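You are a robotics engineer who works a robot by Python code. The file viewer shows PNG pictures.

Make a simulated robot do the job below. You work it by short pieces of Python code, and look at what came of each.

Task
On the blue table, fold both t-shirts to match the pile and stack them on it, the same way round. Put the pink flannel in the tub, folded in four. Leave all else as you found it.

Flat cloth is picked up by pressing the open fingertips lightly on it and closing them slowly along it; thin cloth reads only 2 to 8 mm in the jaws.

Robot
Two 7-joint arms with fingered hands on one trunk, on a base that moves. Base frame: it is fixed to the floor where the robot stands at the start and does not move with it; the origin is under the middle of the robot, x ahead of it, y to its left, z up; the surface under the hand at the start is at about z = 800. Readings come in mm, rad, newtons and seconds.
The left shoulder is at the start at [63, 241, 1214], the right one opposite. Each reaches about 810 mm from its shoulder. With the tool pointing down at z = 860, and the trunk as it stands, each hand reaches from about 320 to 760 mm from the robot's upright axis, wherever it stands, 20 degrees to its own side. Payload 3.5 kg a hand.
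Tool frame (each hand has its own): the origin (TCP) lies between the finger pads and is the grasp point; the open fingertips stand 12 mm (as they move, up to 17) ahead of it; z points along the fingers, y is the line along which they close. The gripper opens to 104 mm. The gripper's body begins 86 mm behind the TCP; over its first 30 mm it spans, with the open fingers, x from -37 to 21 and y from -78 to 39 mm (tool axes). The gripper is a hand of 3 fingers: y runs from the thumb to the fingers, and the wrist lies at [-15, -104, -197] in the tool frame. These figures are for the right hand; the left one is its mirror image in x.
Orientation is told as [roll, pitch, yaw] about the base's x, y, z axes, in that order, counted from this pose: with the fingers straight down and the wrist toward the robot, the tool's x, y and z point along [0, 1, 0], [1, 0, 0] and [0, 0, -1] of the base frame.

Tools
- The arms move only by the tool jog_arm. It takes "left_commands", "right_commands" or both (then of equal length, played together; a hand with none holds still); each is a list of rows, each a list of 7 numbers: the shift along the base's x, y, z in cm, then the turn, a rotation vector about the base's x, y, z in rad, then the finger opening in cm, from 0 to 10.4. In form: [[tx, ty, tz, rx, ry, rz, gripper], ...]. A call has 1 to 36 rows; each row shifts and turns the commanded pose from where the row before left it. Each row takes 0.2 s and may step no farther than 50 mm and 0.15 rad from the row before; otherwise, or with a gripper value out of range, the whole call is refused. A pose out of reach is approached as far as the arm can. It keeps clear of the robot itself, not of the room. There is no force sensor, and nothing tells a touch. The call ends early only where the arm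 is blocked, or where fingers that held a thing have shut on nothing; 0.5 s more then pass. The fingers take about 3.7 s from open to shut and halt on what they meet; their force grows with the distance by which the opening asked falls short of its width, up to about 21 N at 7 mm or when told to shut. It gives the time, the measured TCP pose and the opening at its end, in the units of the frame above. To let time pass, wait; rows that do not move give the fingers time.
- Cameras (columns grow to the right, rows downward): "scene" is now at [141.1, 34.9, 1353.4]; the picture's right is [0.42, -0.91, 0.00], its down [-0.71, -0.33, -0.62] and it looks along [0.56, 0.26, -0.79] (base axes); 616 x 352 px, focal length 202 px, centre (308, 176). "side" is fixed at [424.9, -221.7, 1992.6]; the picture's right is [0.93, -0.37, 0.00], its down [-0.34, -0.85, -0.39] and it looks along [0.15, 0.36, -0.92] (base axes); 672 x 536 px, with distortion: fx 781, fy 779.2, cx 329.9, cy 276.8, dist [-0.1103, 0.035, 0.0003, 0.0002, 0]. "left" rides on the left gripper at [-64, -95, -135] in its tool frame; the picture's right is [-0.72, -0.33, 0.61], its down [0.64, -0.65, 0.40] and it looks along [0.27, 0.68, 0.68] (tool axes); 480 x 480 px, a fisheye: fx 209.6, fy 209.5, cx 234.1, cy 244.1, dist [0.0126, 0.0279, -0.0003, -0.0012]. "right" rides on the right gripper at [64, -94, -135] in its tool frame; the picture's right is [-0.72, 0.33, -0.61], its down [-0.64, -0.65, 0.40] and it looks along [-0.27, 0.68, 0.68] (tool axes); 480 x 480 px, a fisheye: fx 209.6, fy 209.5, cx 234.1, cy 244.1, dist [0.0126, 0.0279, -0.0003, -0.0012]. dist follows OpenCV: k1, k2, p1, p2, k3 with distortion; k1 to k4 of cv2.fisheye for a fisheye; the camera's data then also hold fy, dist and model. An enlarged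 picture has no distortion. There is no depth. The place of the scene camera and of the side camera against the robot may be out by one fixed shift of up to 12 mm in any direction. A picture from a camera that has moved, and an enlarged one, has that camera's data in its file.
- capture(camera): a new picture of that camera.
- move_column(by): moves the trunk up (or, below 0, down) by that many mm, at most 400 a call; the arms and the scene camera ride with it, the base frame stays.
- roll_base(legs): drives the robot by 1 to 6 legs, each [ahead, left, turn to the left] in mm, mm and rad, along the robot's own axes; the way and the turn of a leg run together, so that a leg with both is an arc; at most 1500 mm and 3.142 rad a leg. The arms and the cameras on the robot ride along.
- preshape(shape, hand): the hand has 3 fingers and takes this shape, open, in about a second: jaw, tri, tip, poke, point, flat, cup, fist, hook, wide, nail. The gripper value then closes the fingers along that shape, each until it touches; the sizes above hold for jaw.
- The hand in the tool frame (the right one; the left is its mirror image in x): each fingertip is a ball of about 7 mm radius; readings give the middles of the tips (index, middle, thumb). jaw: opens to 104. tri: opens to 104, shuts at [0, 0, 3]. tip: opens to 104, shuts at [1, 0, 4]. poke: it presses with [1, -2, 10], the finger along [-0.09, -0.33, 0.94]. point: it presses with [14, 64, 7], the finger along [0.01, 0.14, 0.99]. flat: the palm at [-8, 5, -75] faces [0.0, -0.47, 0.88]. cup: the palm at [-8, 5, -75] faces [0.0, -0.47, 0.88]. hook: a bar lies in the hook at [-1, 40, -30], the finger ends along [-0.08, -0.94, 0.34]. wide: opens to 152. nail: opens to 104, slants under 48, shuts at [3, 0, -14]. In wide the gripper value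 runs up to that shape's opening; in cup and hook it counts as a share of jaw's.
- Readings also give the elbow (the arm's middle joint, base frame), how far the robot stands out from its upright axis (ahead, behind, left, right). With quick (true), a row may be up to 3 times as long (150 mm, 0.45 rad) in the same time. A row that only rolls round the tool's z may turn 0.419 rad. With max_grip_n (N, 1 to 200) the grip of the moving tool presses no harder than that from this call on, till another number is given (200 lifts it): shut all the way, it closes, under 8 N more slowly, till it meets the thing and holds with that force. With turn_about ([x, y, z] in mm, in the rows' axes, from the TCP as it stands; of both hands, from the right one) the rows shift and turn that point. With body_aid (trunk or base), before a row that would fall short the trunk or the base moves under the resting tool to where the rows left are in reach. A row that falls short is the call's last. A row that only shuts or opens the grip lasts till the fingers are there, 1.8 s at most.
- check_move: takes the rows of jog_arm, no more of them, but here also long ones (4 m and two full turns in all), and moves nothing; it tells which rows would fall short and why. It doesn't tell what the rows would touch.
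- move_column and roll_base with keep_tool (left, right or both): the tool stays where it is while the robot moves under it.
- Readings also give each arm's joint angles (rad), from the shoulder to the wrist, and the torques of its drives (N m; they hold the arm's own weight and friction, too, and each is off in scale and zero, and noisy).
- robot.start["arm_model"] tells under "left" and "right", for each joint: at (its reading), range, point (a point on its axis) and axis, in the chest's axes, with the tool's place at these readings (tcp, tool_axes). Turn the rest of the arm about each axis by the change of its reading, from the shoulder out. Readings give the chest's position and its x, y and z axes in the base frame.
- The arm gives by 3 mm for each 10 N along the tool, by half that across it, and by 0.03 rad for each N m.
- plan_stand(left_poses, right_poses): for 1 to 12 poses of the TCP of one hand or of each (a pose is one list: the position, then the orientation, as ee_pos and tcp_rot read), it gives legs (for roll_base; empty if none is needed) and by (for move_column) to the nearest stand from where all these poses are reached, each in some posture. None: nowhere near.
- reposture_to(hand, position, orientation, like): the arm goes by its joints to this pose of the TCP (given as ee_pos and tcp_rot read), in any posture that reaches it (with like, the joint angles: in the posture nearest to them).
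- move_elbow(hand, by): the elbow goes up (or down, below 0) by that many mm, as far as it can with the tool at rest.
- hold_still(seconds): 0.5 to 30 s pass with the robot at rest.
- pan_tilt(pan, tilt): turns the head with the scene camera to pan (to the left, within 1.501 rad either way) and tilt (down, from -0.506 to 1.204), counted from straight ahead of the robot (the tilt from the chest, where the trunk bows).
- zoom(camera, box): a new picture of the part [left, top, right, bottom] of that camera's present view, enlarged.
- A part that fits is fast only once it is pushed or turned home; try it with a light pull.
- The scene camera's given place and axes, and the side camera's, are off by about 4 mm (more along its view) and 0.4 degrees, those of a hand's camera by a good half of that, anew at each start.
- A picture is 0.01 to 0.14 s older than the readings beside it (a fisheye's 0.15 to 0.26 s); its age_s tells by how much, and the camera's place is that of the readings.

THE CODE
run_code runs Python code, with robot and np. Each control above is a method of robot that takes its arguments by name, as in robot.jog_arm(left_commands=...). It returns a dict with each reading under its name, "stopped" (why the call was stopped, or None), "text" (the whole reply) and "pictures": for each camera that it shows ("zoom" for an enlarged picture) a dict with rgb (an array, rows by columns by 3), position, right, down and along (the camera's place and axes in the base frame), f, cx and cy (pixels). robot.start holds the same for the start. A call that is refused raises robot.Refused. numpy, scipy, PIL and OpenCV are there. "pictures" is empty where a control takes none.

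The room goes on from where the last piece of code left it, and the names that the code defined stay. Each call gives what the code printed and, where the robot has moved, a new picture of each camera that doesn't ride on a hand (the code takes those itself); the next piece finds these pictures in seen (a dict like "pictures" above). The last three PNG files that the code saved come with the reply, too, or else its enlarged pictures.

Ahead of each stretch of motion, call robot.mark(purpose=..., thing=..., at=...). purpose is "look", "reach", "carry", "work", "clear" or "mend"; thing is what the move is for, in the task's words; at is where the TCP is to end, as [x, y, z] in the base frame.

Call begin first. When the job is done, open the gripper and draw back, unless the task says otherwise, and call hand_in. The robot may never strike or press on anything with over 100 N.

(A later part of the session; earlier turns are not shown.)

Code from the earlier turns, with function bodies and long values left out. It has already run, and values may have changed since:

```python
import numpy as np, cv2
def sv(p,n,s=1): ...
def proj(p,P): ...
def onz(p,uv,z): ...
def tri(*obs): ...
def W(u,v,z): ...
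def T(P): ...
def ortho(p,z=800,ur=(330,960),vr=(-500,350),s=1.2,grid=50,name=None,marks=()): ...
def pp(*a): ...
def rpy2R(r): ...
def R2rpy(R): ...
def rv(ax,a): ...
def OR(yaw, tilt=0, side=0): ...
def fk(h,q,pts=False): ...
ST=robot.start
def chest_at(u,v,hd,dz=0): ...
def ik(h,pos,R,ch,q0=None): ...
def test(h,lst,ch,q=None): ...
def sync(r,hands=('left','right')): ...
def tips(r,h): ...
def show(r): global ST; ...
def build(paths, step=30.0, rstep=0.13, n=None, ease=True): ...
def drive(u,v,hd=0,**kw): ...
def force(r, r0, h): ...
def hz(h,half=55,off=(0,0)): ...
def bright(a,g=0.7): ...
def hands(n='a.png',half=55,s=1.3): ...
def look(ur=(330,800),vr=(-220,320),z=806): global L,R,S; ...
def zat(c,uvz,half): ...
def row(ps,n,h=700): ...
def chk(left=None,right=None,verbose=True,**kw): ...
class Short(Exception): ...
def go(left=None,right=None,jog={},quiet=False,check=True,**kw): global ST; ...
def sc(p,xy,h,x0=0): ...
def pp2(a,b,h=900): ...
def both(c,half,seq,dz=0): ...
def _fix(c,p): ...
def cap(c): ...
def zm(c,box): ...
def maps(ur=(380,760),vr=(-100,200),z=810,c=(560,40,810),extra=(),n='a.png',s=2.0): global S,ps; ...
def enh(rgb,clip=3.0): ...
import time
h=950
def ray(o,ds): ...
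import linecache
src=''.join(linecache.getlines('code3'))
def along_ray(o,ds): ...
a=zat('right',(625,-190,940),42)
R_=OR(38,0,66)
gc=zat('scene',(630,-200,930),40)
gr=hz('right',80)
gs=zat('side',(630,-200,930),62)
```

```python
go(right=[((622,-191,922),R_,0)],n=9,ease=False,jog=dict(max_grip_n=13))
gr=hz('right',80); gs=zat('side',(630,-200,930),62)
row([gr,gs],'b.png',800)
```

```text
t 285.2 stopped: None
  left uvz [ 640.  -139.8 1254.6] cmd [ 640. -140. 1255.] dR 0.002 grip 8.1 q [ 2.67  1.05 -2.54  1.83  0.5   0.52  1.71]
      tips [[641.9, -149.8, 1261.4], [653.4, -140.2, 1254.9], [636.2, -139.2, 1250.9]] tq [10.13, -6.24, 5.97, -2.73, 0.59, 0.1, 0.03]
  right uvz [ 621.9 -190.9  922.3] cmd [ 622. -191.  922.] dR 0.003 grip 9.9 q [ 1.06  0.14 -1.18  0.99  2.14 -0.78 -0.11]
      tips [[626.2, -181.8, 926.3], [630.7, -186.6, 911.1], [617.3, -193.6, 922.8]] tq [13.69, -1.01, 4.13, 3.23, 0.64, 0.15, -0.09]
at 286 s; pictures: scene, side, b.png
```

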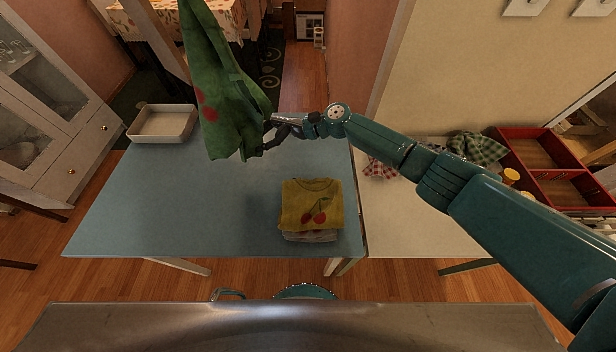

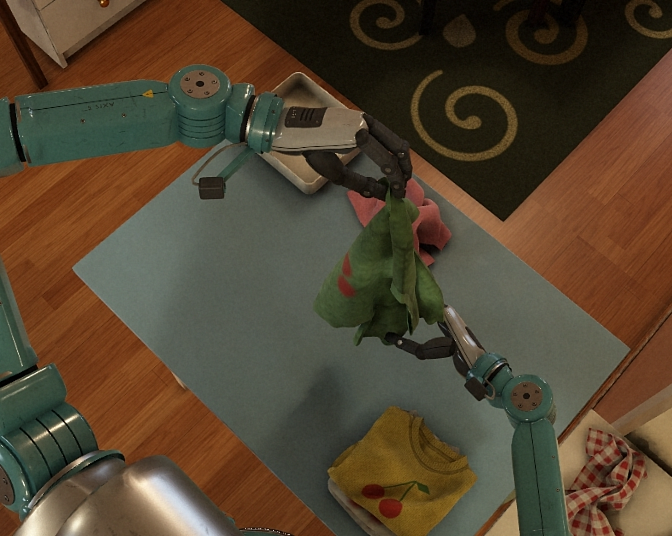

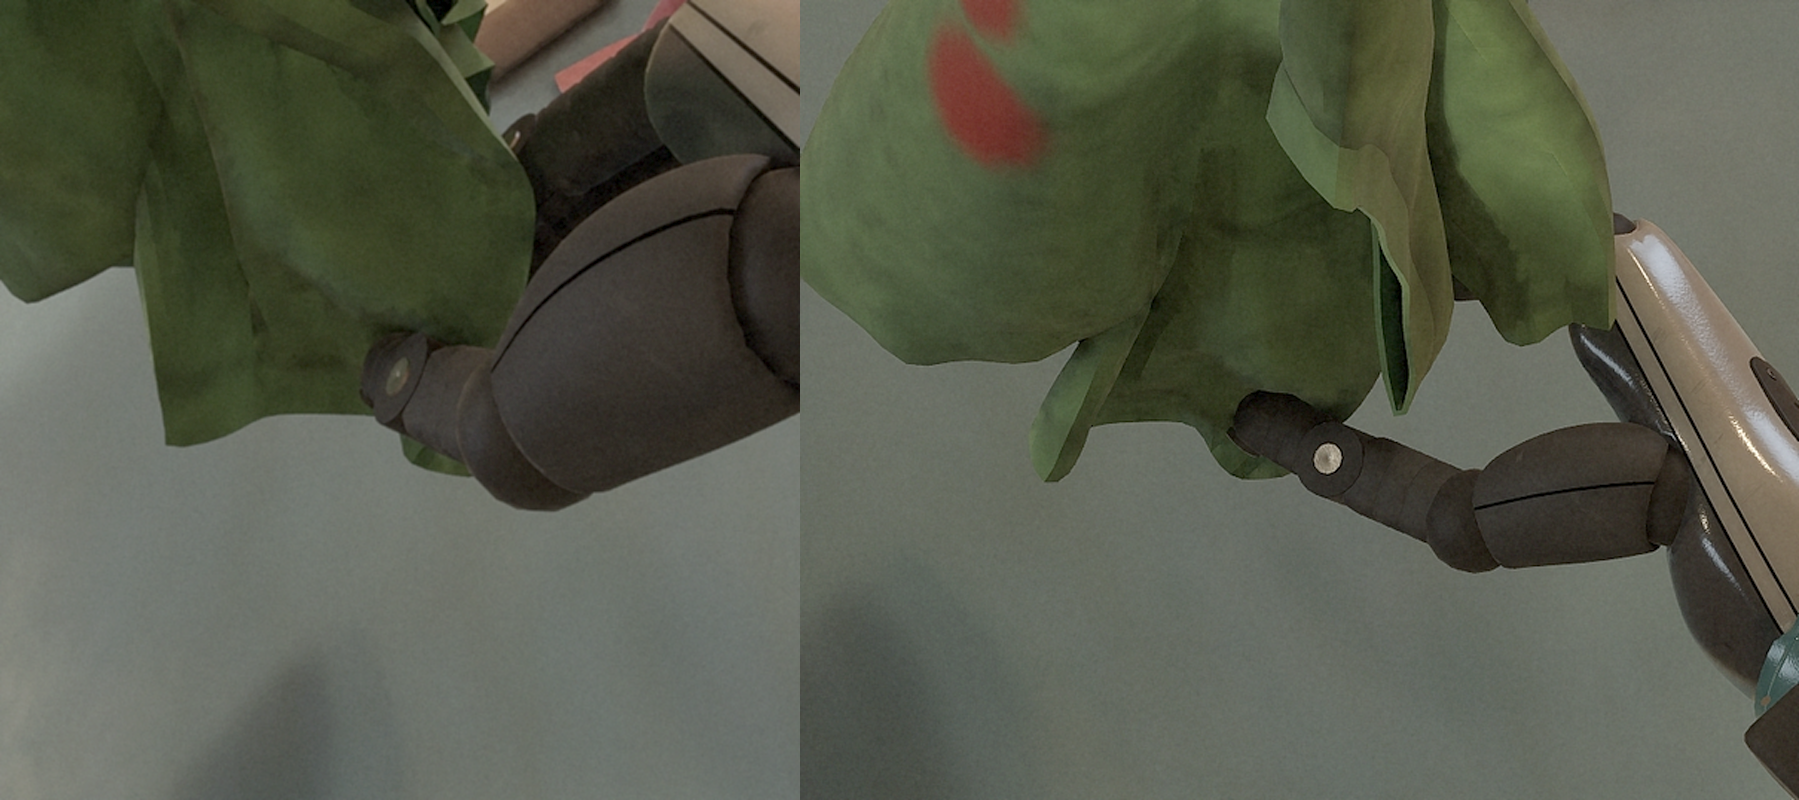

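```python
robot.mark(purpose='work',thing='green t-shirt',at=W(650,-480,1200).tolist())
lp=[((642,-140,1245),OR(-33,38,-25),0),((646,-140,1225),OR(-24,30,-25),0),((650,-140,1200),OR(-15,22,-25),0)]
rp=[((628,-315,958),OR(30,6,55),0),((640,-430,1055),OR(22,14,40),0),((650,-480,1200),OR(15,22,25),0)]
go(lp,rp,step=28)
time.sleep(1.5)
gs=zat('side',(650,-310,1100),170); row([gs],'a.png',800)
row([cap('left'),cap('right')],'b.png',900)
```

```text
17 rows: left hand would fall short: row 14, 15 (row 14: joint 3, 7 at its end (1 is at the shoulder); short by 3.0 mm and 0.035 rad; another posture of the arm reaches the last pose; with body_aid the robot looks for a place from which the rows are in reach)
Traceback (most recent call last):
  File "code126", line 4, in <module>
    go(lp,rp,step=28)
    ~~^^^^^^^^^^^^^^^
  File "code24", line 14, in go
    if check and not chk(left,right,verbose=False,**kw): raise Short('not moved')
                                                         ^^^^^^^^^^^^^^^^^^^^^^^^
Short: not moved
at 286 s; pictures: scene, side
```

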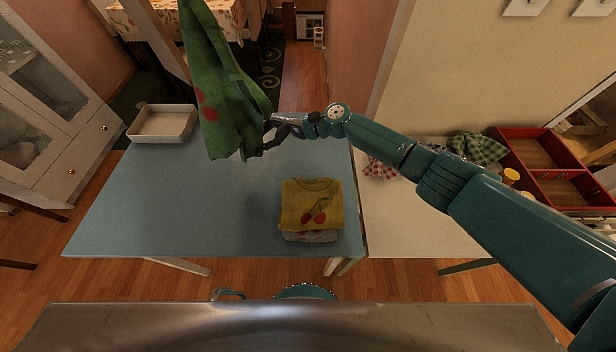

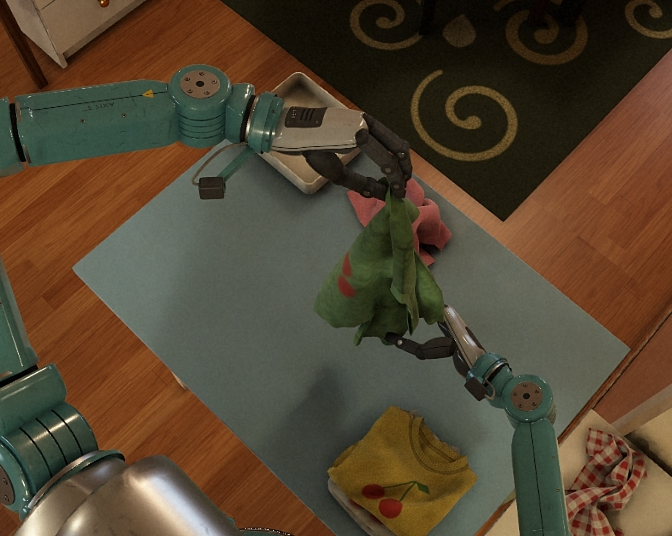

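```python
print({k:(T(v).round() if 'elbow' in k else v) for k,v in ST.items() if 'elbow' in k or 'chest' in k})
ch=chest_at(127,-317.7,0)
q0=np.array([1.43,1.2,-1.0,2.3,0.8,-0.7,1.2])
test('left',[(640,-140,1255,-40,45,-25),(650,-140,1200,-15,22,-25)],ch,q0)
test('left',[(650,-140,1200,-15,30,-15),(650,-140,1200,-15,22,-25)],ch,np.array(ST['left_joint angles']))
for end in (OR(-15,35,-20),OR(-25,30,-20),OR(-30,25,-15),OR(-10,35,-10),OR(-20,20,-10)):
    chk([(lp[0][0],None,0),(lp[1][0],None,0),((660,-140,1200),end,0)],rp)
```

```text
{'left_elbow': array([ 300.,  177., 1335.]), 'right_elbow': array([ 441., -575., 1044.]), 'chest position': [284.5, -220.6, 1214.7], 'chest axes': [[0.9056, 0.4067, -0.1205], [-0.4096, 0.9122, 0.0], [0.1099, 0.0493, 0.9927]]}
left (640, -140, 1255, -40, 45, -25) [ 1.01  0.81 -0.22  1.84  1.79 -1.03 -0.07] err 0.0 0.000 margin 0.67 elbow [ 374.  136. 1101.]
left (650, -140, 1200, -15, 22, -25) [ 1.27  0.99 -0.64  2.04  1.31 -1.11  0.74] err 0.0 0.000 margin 0.47 elbow [ 364.  166. 1161.]
left (650, -140, 1200, -15, 30, -15) [ 1.97  1.18 -1.54  2.19  1.06 -0.77  1.07] err 0.0 0.000 margin 0.32 elbow [ 326.  191. 1254.]
left (650, -140, 1200, -15, 22, -25) [ 1.7   1.15 -1.21  2.04  1.42 -0.84  0.81] err 0.0 0.000 margin 0.47 elbow [ 339.  187. 1226.]
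16 rows: OK
16 rows: OK
16 rows: OK
17 rows: OK
17 rows: left hand would fall short: row 15, 16 (row 15: joint 3, 7 at its end (1 is at the shoulder); short by 5.0 mm and 0.122 rad; another posture of the arm reaches the last pose; with body_aid the robot looks for a place from which the rows are in reach)
at 286 s; pictures: scene, side
```

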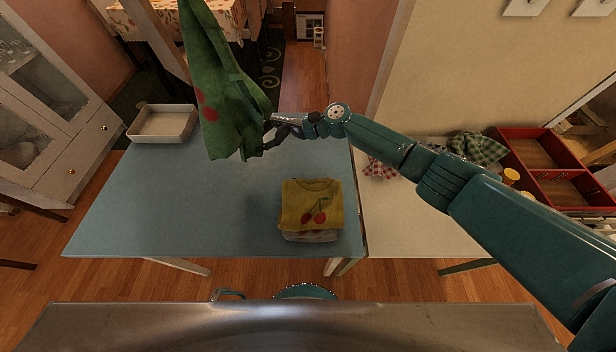

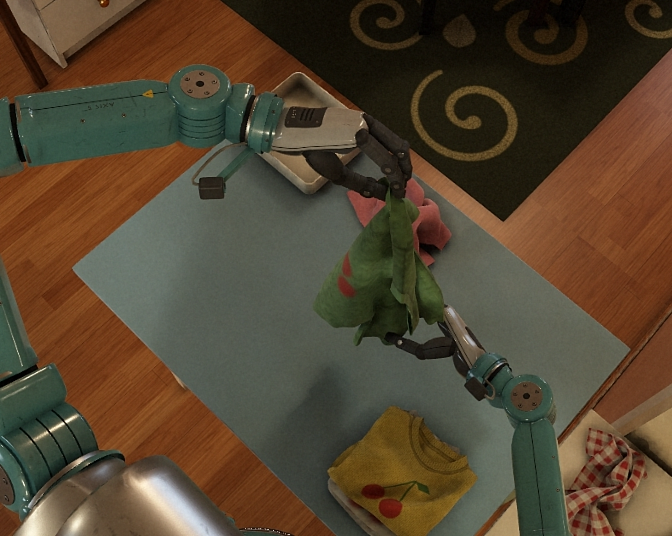

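```python
robot.mark(purpose='work',thing='green t-shirt',at=W(650,-480,1200).tolist())
r=robot.move_elbow(hand='left',by=-170); show(r); print(T(r['left_elbow']).round(), r['text'][:300])
if chk(lp,rp,step=28):
    go(lp,rp,step=28)
    time.sleep(1.5)
gs=zat('side',(650,-310,1100),170); row([gs],'a.png',800)
row([cap('left'),cap('right')],'b.png',900)
```

```text
t 288.3 stopped: None
  left uvz [ 640.2 -139.7 1254.6] cmd [ 640. -140. 1255.] dR 0.004 grip 8.1 q [ 1.27  1.1  -0.72  1.83 -0.99  0.7   2.88]
      tips [[642.1, -149.6, 1261.5], [653.6, -140.0, 1254.9], [636.3, -139.1, 1250.9]] tq [11.56, 2.63, 5.58, -0.22, 0.57, -0.88, -0.01]
  right uvz [ 622.2 -190.9  922.5] cmd [ 622. -191.  922.] dR 0.003 grip 7.5 q [ 1.06  0.14 -1.18  0.98  2.13 -0.79 -0.11]
      tips [[626.5, -181.8, 926.5], [630.0, -186.3, 911.5], [617.5, -192.5, 923.1]] tq [13.5, -1.49, 4.2, 3.23, 0.63, 0.19, -0.08]
[ 338.  183. 1170.] time_s: 288.3
left_ee_pos: [641.5, 133.5, 1254.6]
left_tcp_rot: [-0.44, -0.789, -0.276]
left_grip_width: 8.1
left_shape: jaw
left_fingertips: [[-5.5, 10.4, 3.4], [10.6, 7.6, 3.0], [-1.7, -5.0, 1.1]]
left_joint angles: [1.274, 1.098, -0.721, 1.834, -0.986, 0.703, 2.882]
left_joint torques: [11.56, 2.
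17 rows: left hand would fall short: row 14, 15 (row 14: joint 3, 7 at its end (1 is at the shoulder); short by 3.0 mm and 0.035 rad; another posture of the arm reaches the last pose; with body_aid the robot looks for a place from which the rows are in reach)
at 289 s; pictures: scene, side, a.png, b.png
```

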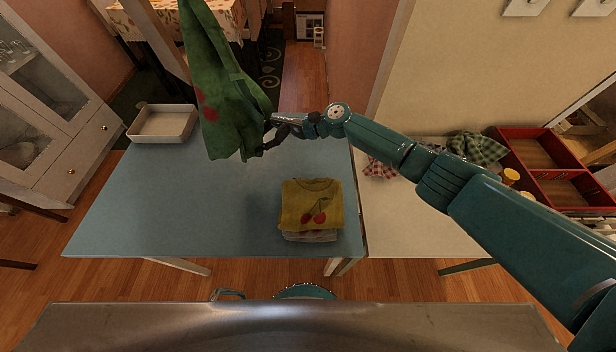

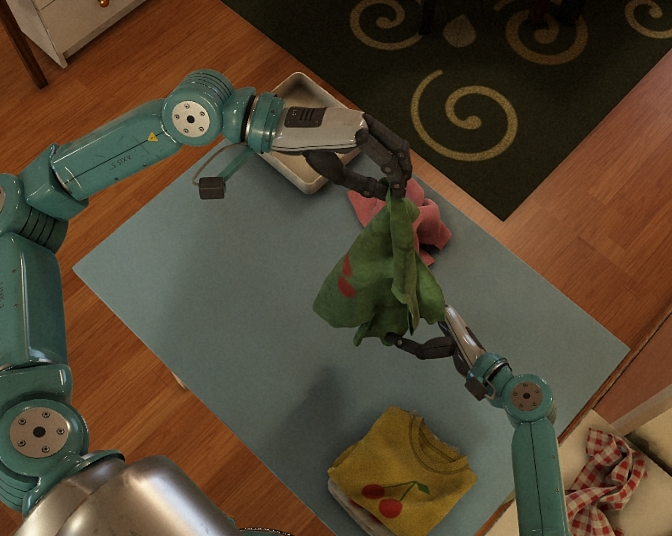

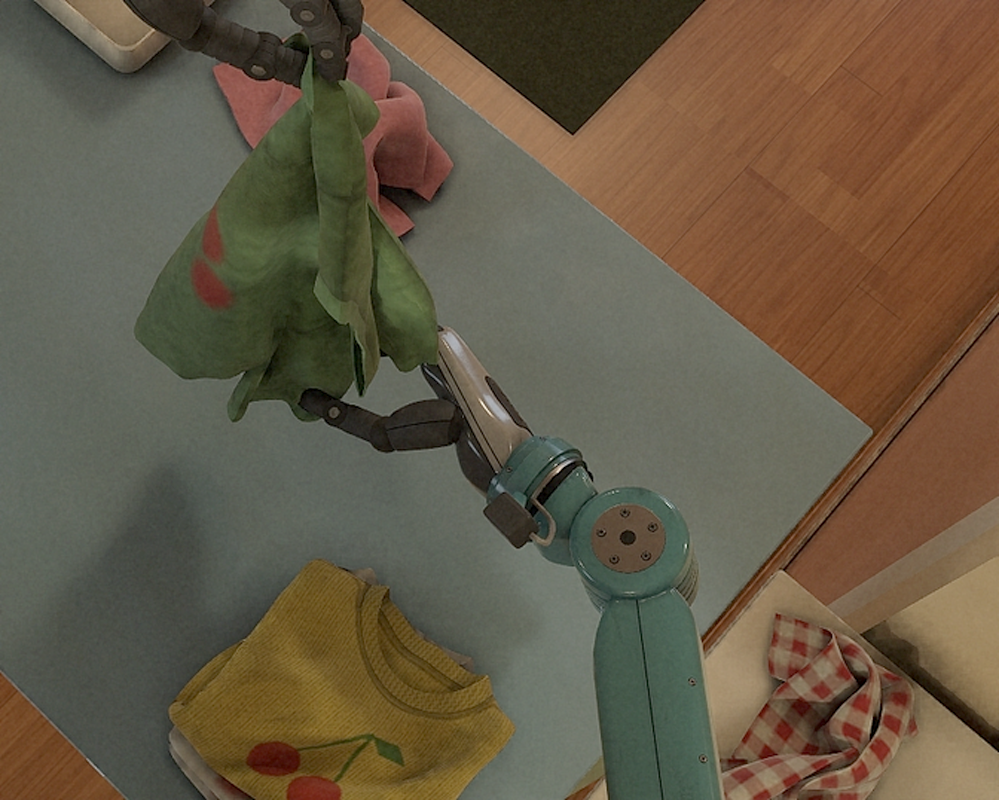

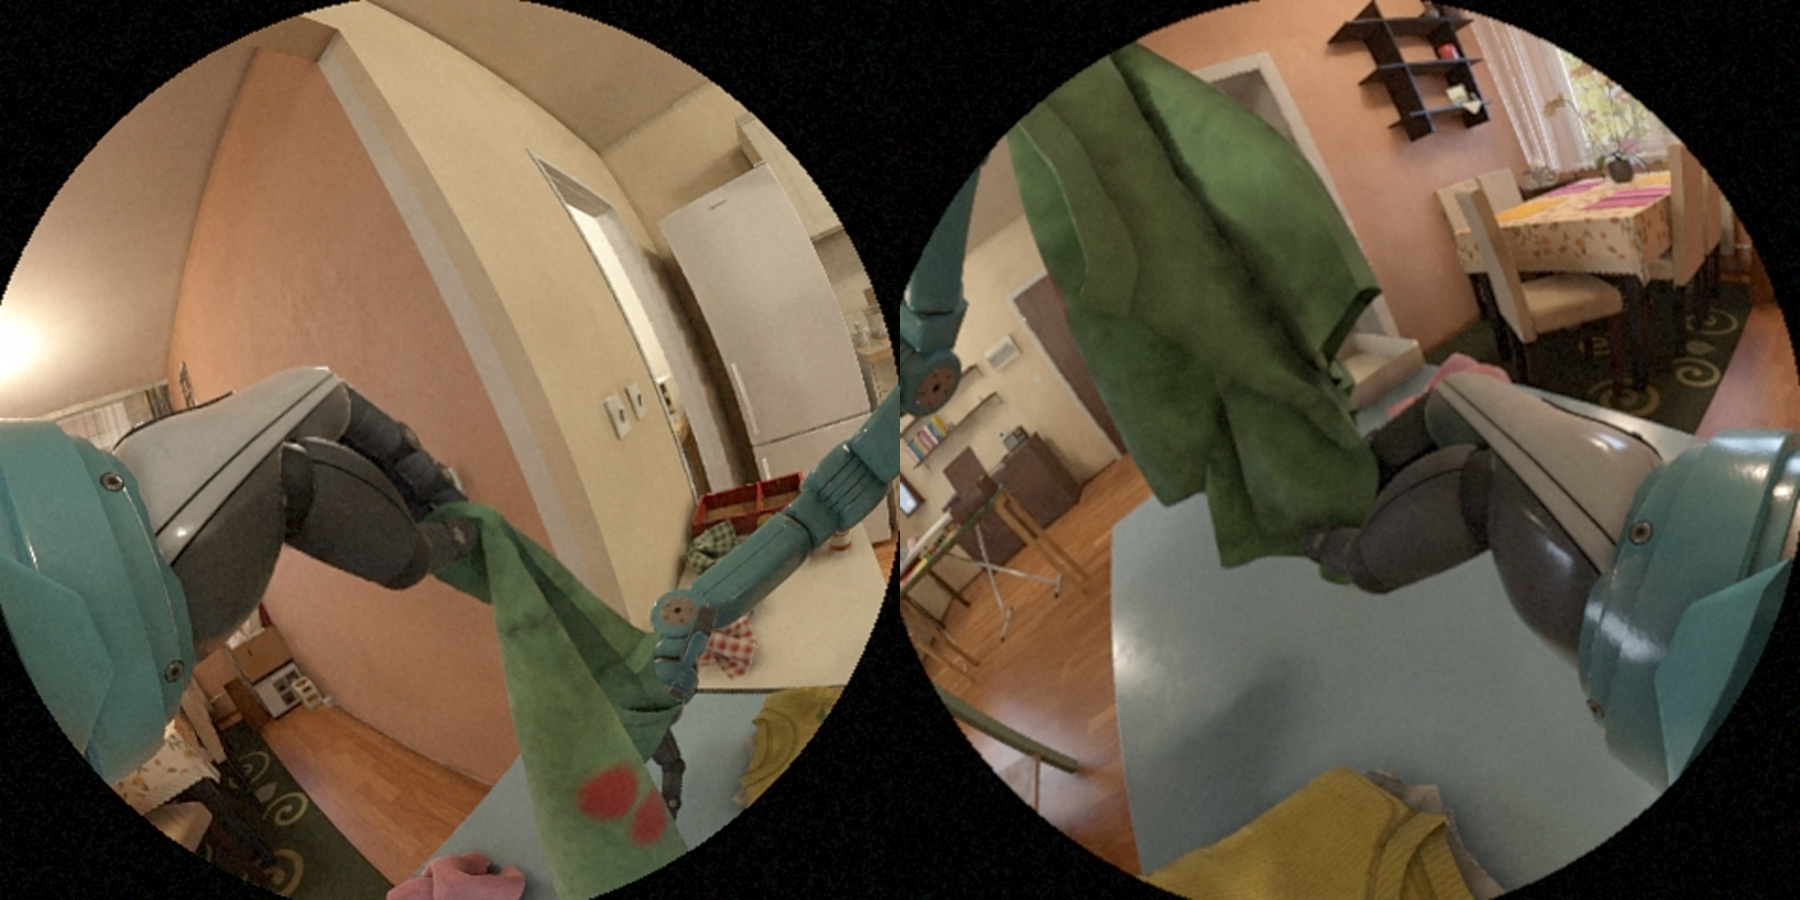

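```python
qa=np.array(ST['left_joint angles'])
for tgt,q0 in (((650,-150,1200,-15,22,-25),[1.5,1.1,-1.0,2.04,1.35,-0.95,0.8]),((650,-150,1210,-15,35,-25),[1.3,1.1,-0.8,2.1,1.0,-0.8,1.0]),((650,-150,1210,-15,35,-25),[1.7,1.2,-1.3,2.1,0.9,-0.6,1.2])):
    qb=test('left',[tgt],ch,np.array(q0))
    for s in np.linspace(0,1,7):
        o=fk('left',qa+(qb-qa)*s,True); P=T(ch[0]+ch[1]@o[0]); Rm=ch[1]@o[1]
        print('   ',P.round(),'z',T(Rm[:,2]*100).round(),'y',T(Rm[:,1]*100).round(),'d %.0f'%np.linalg.norm(P-[622,-191,922]))
```

```text
left (650, -150, 1200, -15, 22, -25) [ 1.52  1.08 -0.98  2.05  1.35 -0.94  0.82] err 0.0 0.000 margin 0.46 elbow [ 354.  178. 1202.]
    [ 642. -140. 1256.] z [ 22. -74. -64.] y [ 54. -45.  71.] d 339
    [ 636. -159. 1331.] z [ 30. -88. -37.] y [ 38. -25.  89.] d 410
    [ 652. -150. 1381.] z [ 42. -89. -17.] y [34. -1. 94.] d 462
    [ 683. -134. 1389.] z [ 56. -82. -13.] y [41. 14. 90.] d 475
    [ 709. -126. 1350.] z [ 63. -72. -30.] y [57. 17. 80.] d 442
    [ 703. -135. 1278.] z [ 52. -63. -58.] y [77.  4. 64.] d 369
    [ 650. -150. 1200.] z [ 22. -50. -84.] y [ 90. -24.  37.] d 282
left (650, -150, 1210, -15, 35, -25) [ 1.3   1.14 -0.82  2.17  1.12 -0.76  0.87] err 0.0 0.000 margin 0.35 elbow [ 334.  188. 1176.]
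    [ 642. -140. 1256.] z [ 22. -74. -64.] y [ 54. -45.  71.] d 339
    [ 630. -160. 1318.] z [ 29. -86. -41.] y [ 37. -29.  88.] d 397
    [ 636. -156. 1362.] z [ 40. -89. -21.] y [31. -9. 95.] d 441
    [ 657. -144. 1373.] z [ 53. -84. -14.] y [35.  6. 94.] d 455
    [ 679. -135. 1346.] z [ 62. -75. -25.] y [47. 10. 88.] d 432
    [ 682. -138. 1286.] z [ 58. -65. -48.] y [64.  1. 77.] d 372
    [ 650. -150. 1210.] z [ 39. -54. -74.] y [ 79. -21.  57.] d 292
left (650, -150, 1210, -15, 35, -25) [ 1.56  1.21 -1.14  2.17  1.12 -0.64  0.96] err 0.0 0.000 margin 0.35 elbow [ 324.  195. 1209.]
    [ 642. -140. 1256.] z [ 22. -74. -64.] y [ 54. -45.  71.] d 339
    [ 627. -163. 1311.] z [ 27. -85. -44.] y [ 39. -32.  86.] d 390
    [ 630. -166. 1351.] z [ 36. -89. -28.] y [ 33. -15.  93.] d 429
    [ 648. -159. 1362.] z [ 47. -86. -21.] y [37. -2. 93.] d 442
    [ 669. -151. 1339.] z [ 56. -77. -29.] y [48.  2. 88.] d 422
    [ 675. -148. 1283.] z [ 55. -67. -50.] y [64. -5. 77.] d 368
    [ 650. -150. 1210.] z [ 39. -54. -74.] y [ 79. -21.  57.] d 292
at 289 s; pictures: none, as the robot has not moved
```

```python
tail=[((650,-145,1200),OR(-15,22,-25),0),((560,-145,1000),OR(-15,20,-15),0),((450,-145,830),OR(-15,15,-10),0)]
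for via in ([((680,-165,1230),OR(-10,45,-25),0)],[((660,-150,1240),OR(-25,50,-25),0),((680,-165,1220),OR(-5,50,-20),0)],[((650,-145,1240),OR(-20,55,-15),0),((660,-150,1210),OR(0,45,-10),0)],[((650,-145,1240),OR(-20,45,-25),0),((660,-150,1210),OR(-5,40,-25),0)]):
    chk(via+tail,step=40)
```

```text
20 rows: OK
22 rows: OK
26 rows: OK
21 rows: OK
at 289 s; pictures: scene, side
```

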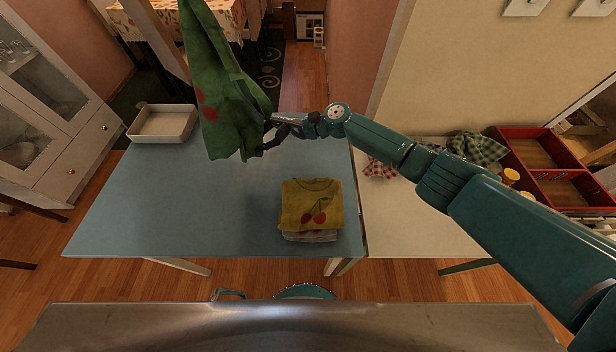

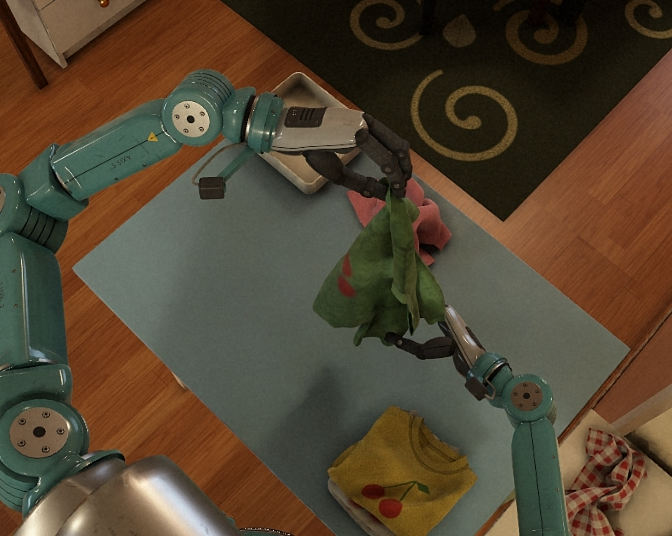

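```python
lp=[((650,-147,1240),OR(-20,45,-25),0),((662,-152,1215),OR(-6,42,-25),0),((660,-150,1200),OR(-10,28,-25),0)]
rp=[((632,-310,965),OR(30,6,55),0),((648,-425,1055),OR(22,16,40),0),((660,-480,1200),OR(10,28,25),0)]
go(lp,rp,step=28)
time.sleep(1.5)
gs=zat('side',(650,-310,1100),170); row([gs],'a.png',800)
row([cap('left'),cap('right')],'b.png',900)
```

```text
t 292.7 stopped: None
  left uvz [ 660.1 -149.3 1200.3] cmd [ 660. -150. 1200.] dR 0.005 grip 7.0 q [ 2.78  0.92 -2.57  2.12  0.78 -0.26  1.78]
      tips [[667.0, -158.2, 1204.2], [671.4, -142.8, 1197.5], [655.0, -150.6, 1196.7]] tq [9.15, -5.53, 5.22, -3.45, -0.2, 0.11, 0.09]
  right uvz [ 660.6 -480.  1200.6] cmd [ 660. -480. 1200.] dR 0.004 grip 7.5 q [ 1.65  1.12 -1.18  2.13  1.1  -0.82  1.07]
      tips [[667.3, -472.7, 1204.9], [673.3, -486.0, 1198.2], [656.5, -479.0, 1197.8]] tq [9.36, 1.27, 5.78, -0.59, -0.42, 0.84, 0.04]
at 293 s; pictures: scene, side, a.png, b.png
```

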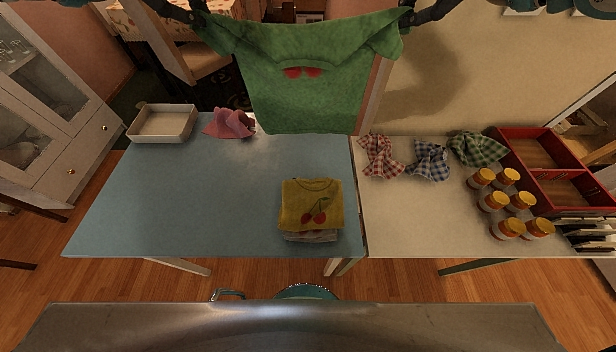

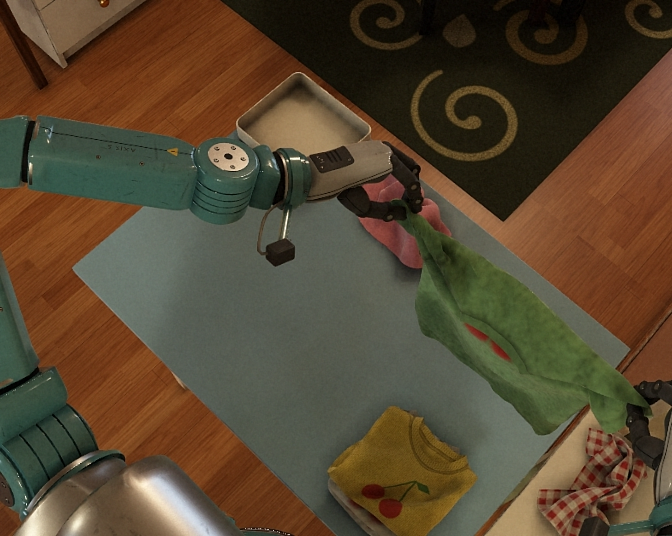

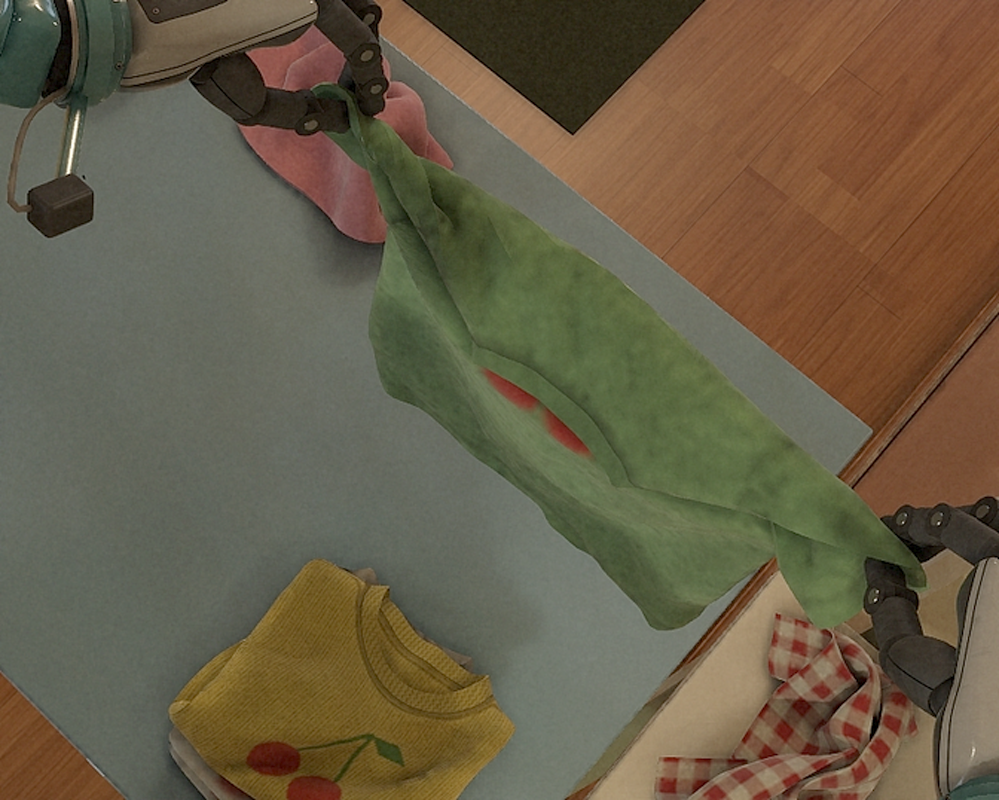

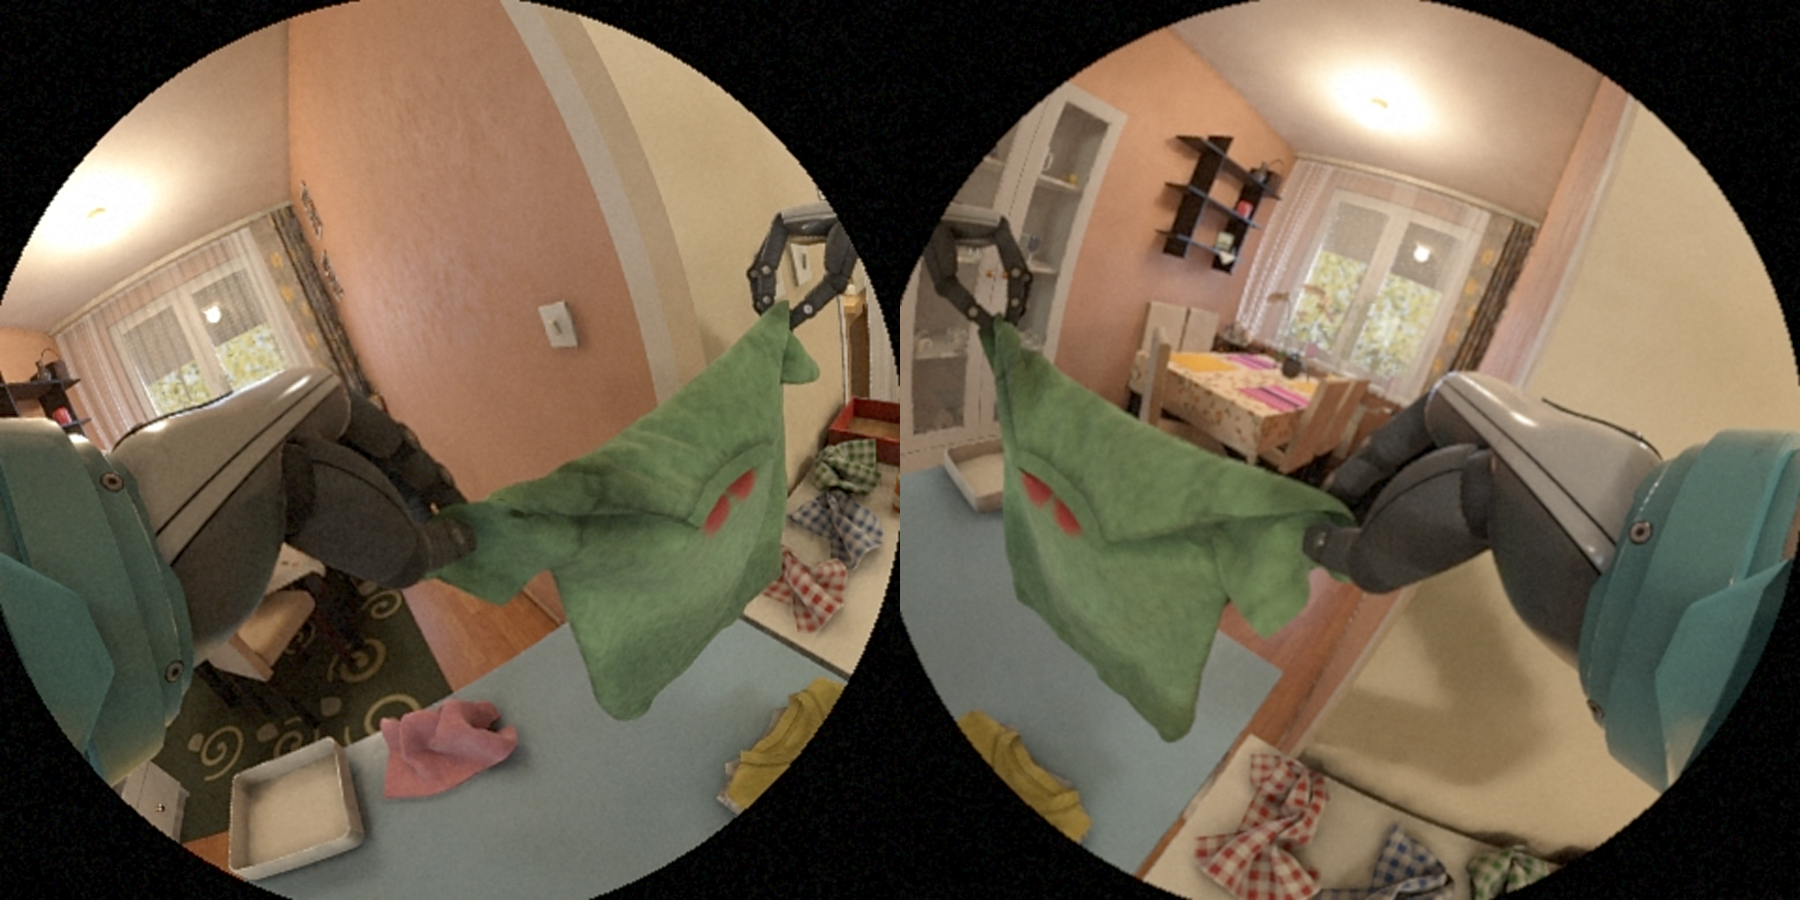

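```python
gc=zat('scene',(660,-315,1050),85); gs=zat('side',(650,-310,1050),130)
pl=cap('left');pr=cap('right')
pp2((703,530),(1020,452)); pp2((772,447),(1108,540))
row([gc],'a.png',900); row([gs],'b.png',900)
S=cap('side'); ortho(S,z=803,ur=(700,930),vr=(-160,320),s=3,grid=25,name='c.png');
```

```text
[ 630.9 -273.  1140. ] [6. 6.]
[ 635.  -375.2 1137.8] [1.6 1.6]
at 293 s; pictures: a.png, b.png, c.png
```

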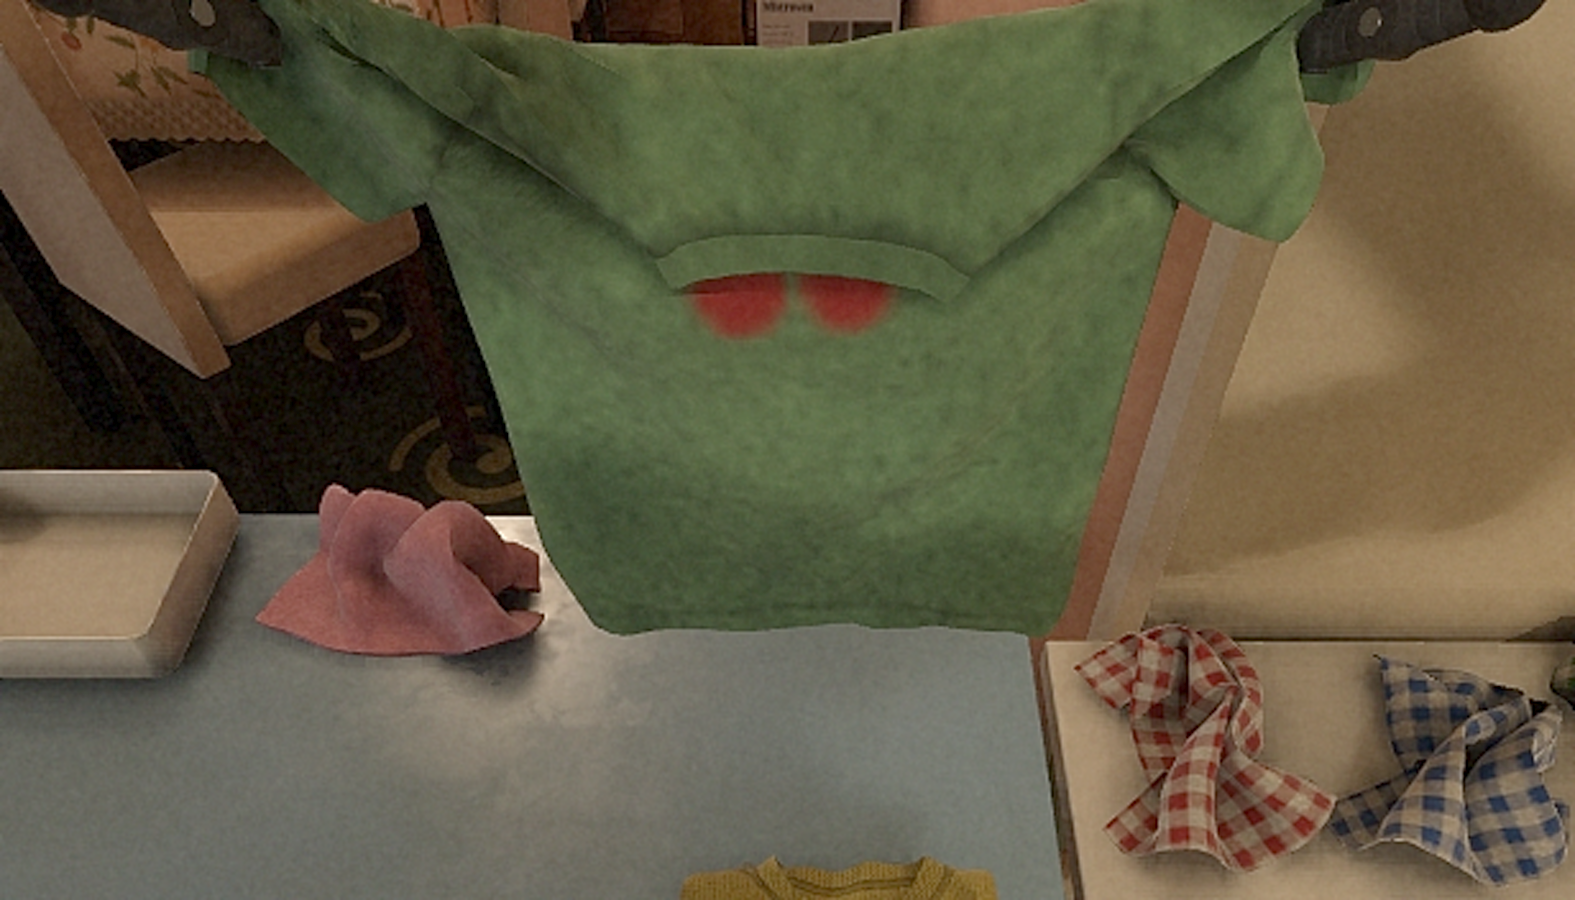

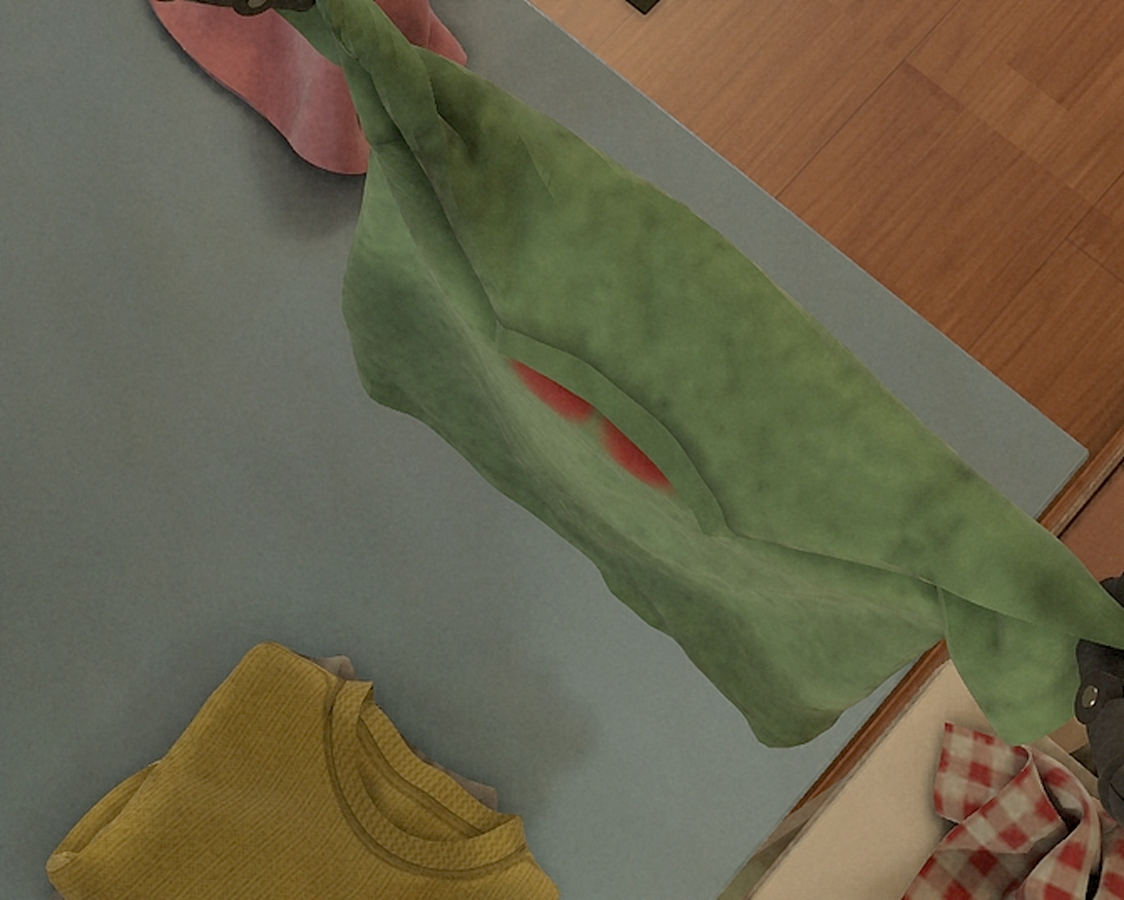

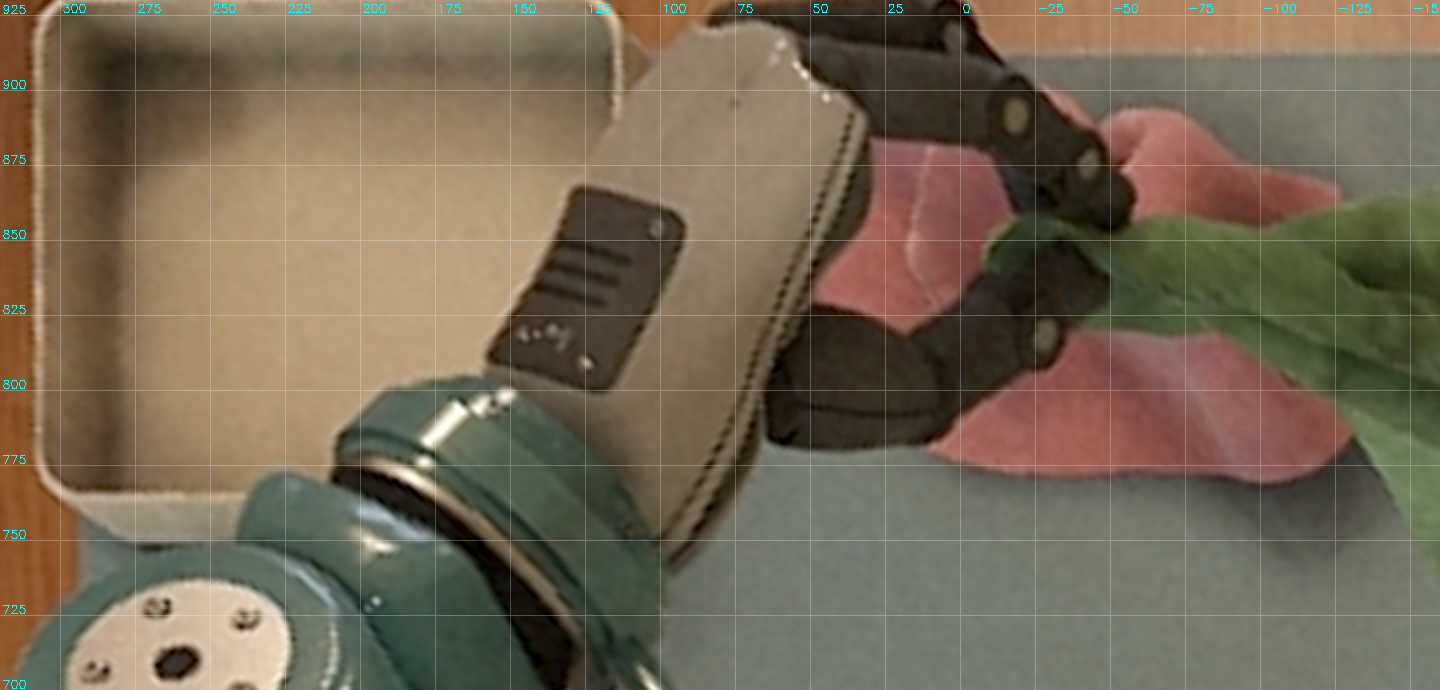

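```python
h=900
pp(sc(gc,(615,634),h),sc(gs,(376,400),h),sc(pl,(625,719),h))
pp(sc(gc,(1040,636),h),sc(gs,(775,746),h),sc(pr,(1175,740),h,900))
pp(sc(gc,(675,293),h),sc(gs,(497,352),h))
pp(sc(gc,(943,301),h),sc(gs,(704,533),h))
pp(sc(gc,(428,203),h),sc(gs,(371,150),h),sc(pl,(550,571),h))
pp(sc(gc,(1177,202),h),sc(gs,(944,640),h),sc(pr,(1227,598),h,900))
pp(sc(gc,(745,310),h),sc(pl,(716,515),h),sc(pr,(1037,490),h,900))
print(T(onz(*sc(gc,(5,678),h),800)).round(),T(onz(*sc(gc,(170,677),h),800)).round(),T(onz(*sc(gc,(400,656),h),802)).round())
```

```text
[ 662.2 -224.4  934.1] [4.8 9.9 6.2]
[ 654.  -440.7  948.4] [1.5 2.9 2.3]
[ 629.2 -279.8 1138.3] [0.9 0.9]
[ 629.4 -371.2 1135.4] [0.5 0.5]
[ 656.8 -194.1 1150.5] [3.2 8.9 7. ]
[ 646.9 -450.2 1154.5] [4.8 0.9 5.5]
[ 635.7 -300.1 1127.6] [2.  1.7 1.1]
[757. 219. 800.] [758. 109. 800.] [776. -43. 802.]
at 293 s; pictures: none, as the robot has not moved
```

```python
robot.mark(purpose='carry',thing='green t-shirt',at=W(660,20,1200).tolist())
drive(127,20)
c=22; hw=167
def LR(seq,c,hw): return [((u,c+hw,z),OR(-y,t,-s),0) for u,z,y,t,s in seq],[((u,c-hw,z),OR(y,t,s),0) for u,z,y,t,s in seq]
seq=[(715,1140,10,32,22),(738,1075,10,35,20),(660,1005,10,35,18),(560,935,12,35,15),(485,888,15,35,12),(485,830,15,25,10),(466,818,15,15,8)]
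chk(*LR(seq,c,hw),step=32)
```

```text
t 295.5 stopped: None
  left uvz [ 660.   191.5 1199.8] cmd [ 660.   191.5 1199.8] dR 0.000 grip 4.6 q [ 2.78  0.92 -2.57  2.12  0.78 -0.26  1.78]
      tips [[667.2, 182.8, 1202.6], [671.0, 198.1, 1196.4], [654.3, 189.8, 1197.0]] tq [9.25, -4.83, 5.55, -3.15, -0.17, 0.18, 0.01]
  right uvz [ 659.9 -139.7 1200.8] cmd [ 659.9 -139.7 1200.8] dR 0.000 grip 7.5 q [ 1.65  1.12 -1.18  2.13  1.1  -0.82  1.07]
      tips [[666.6, -132.4, 1205.1], [672.6, -145.7, 1198.4], [655.8, -138.8, 1198.0]] tq [10.1, 0.94, 5.81, -1.01, -0.38, 0.69, -0.04]
base [130.   23.6   0. ] 0.3
20 rows: OK
at 296 s; pictures: scene, side
```

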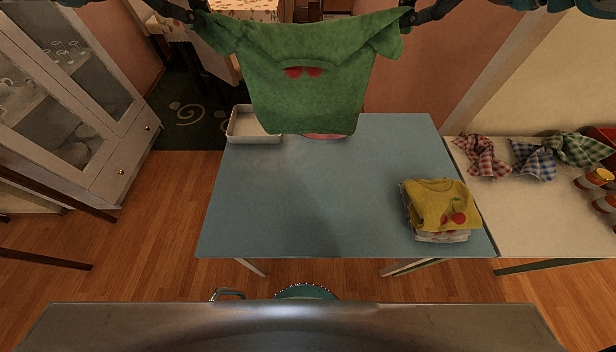

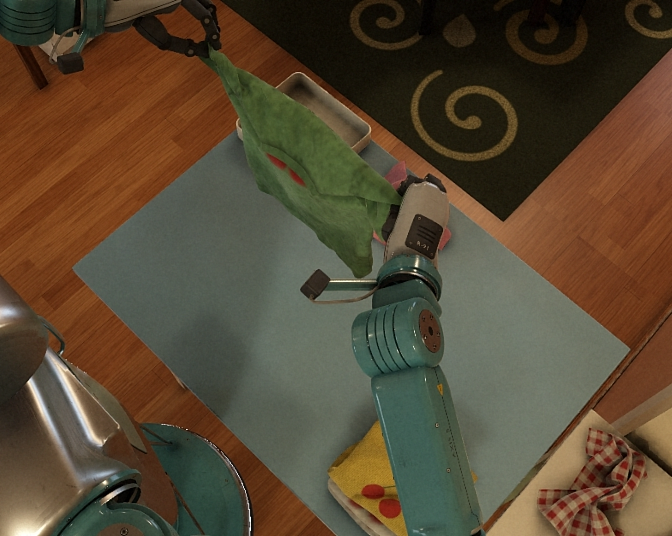

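```python
a=zat('left',(670,100,950),50); b=zat('right',(670,-80,950),50); 
for p in (a,b): p['rgb']=enh(p['rgb'],1.5)
row([a,b],'a.png',800); hands('b.png',50,0.9)
gs=zat('side',(670,20,1000),120); row([gs],'c.png',900)
```

```text
at 297 s; pictures: a.png, b.png, c.png
```

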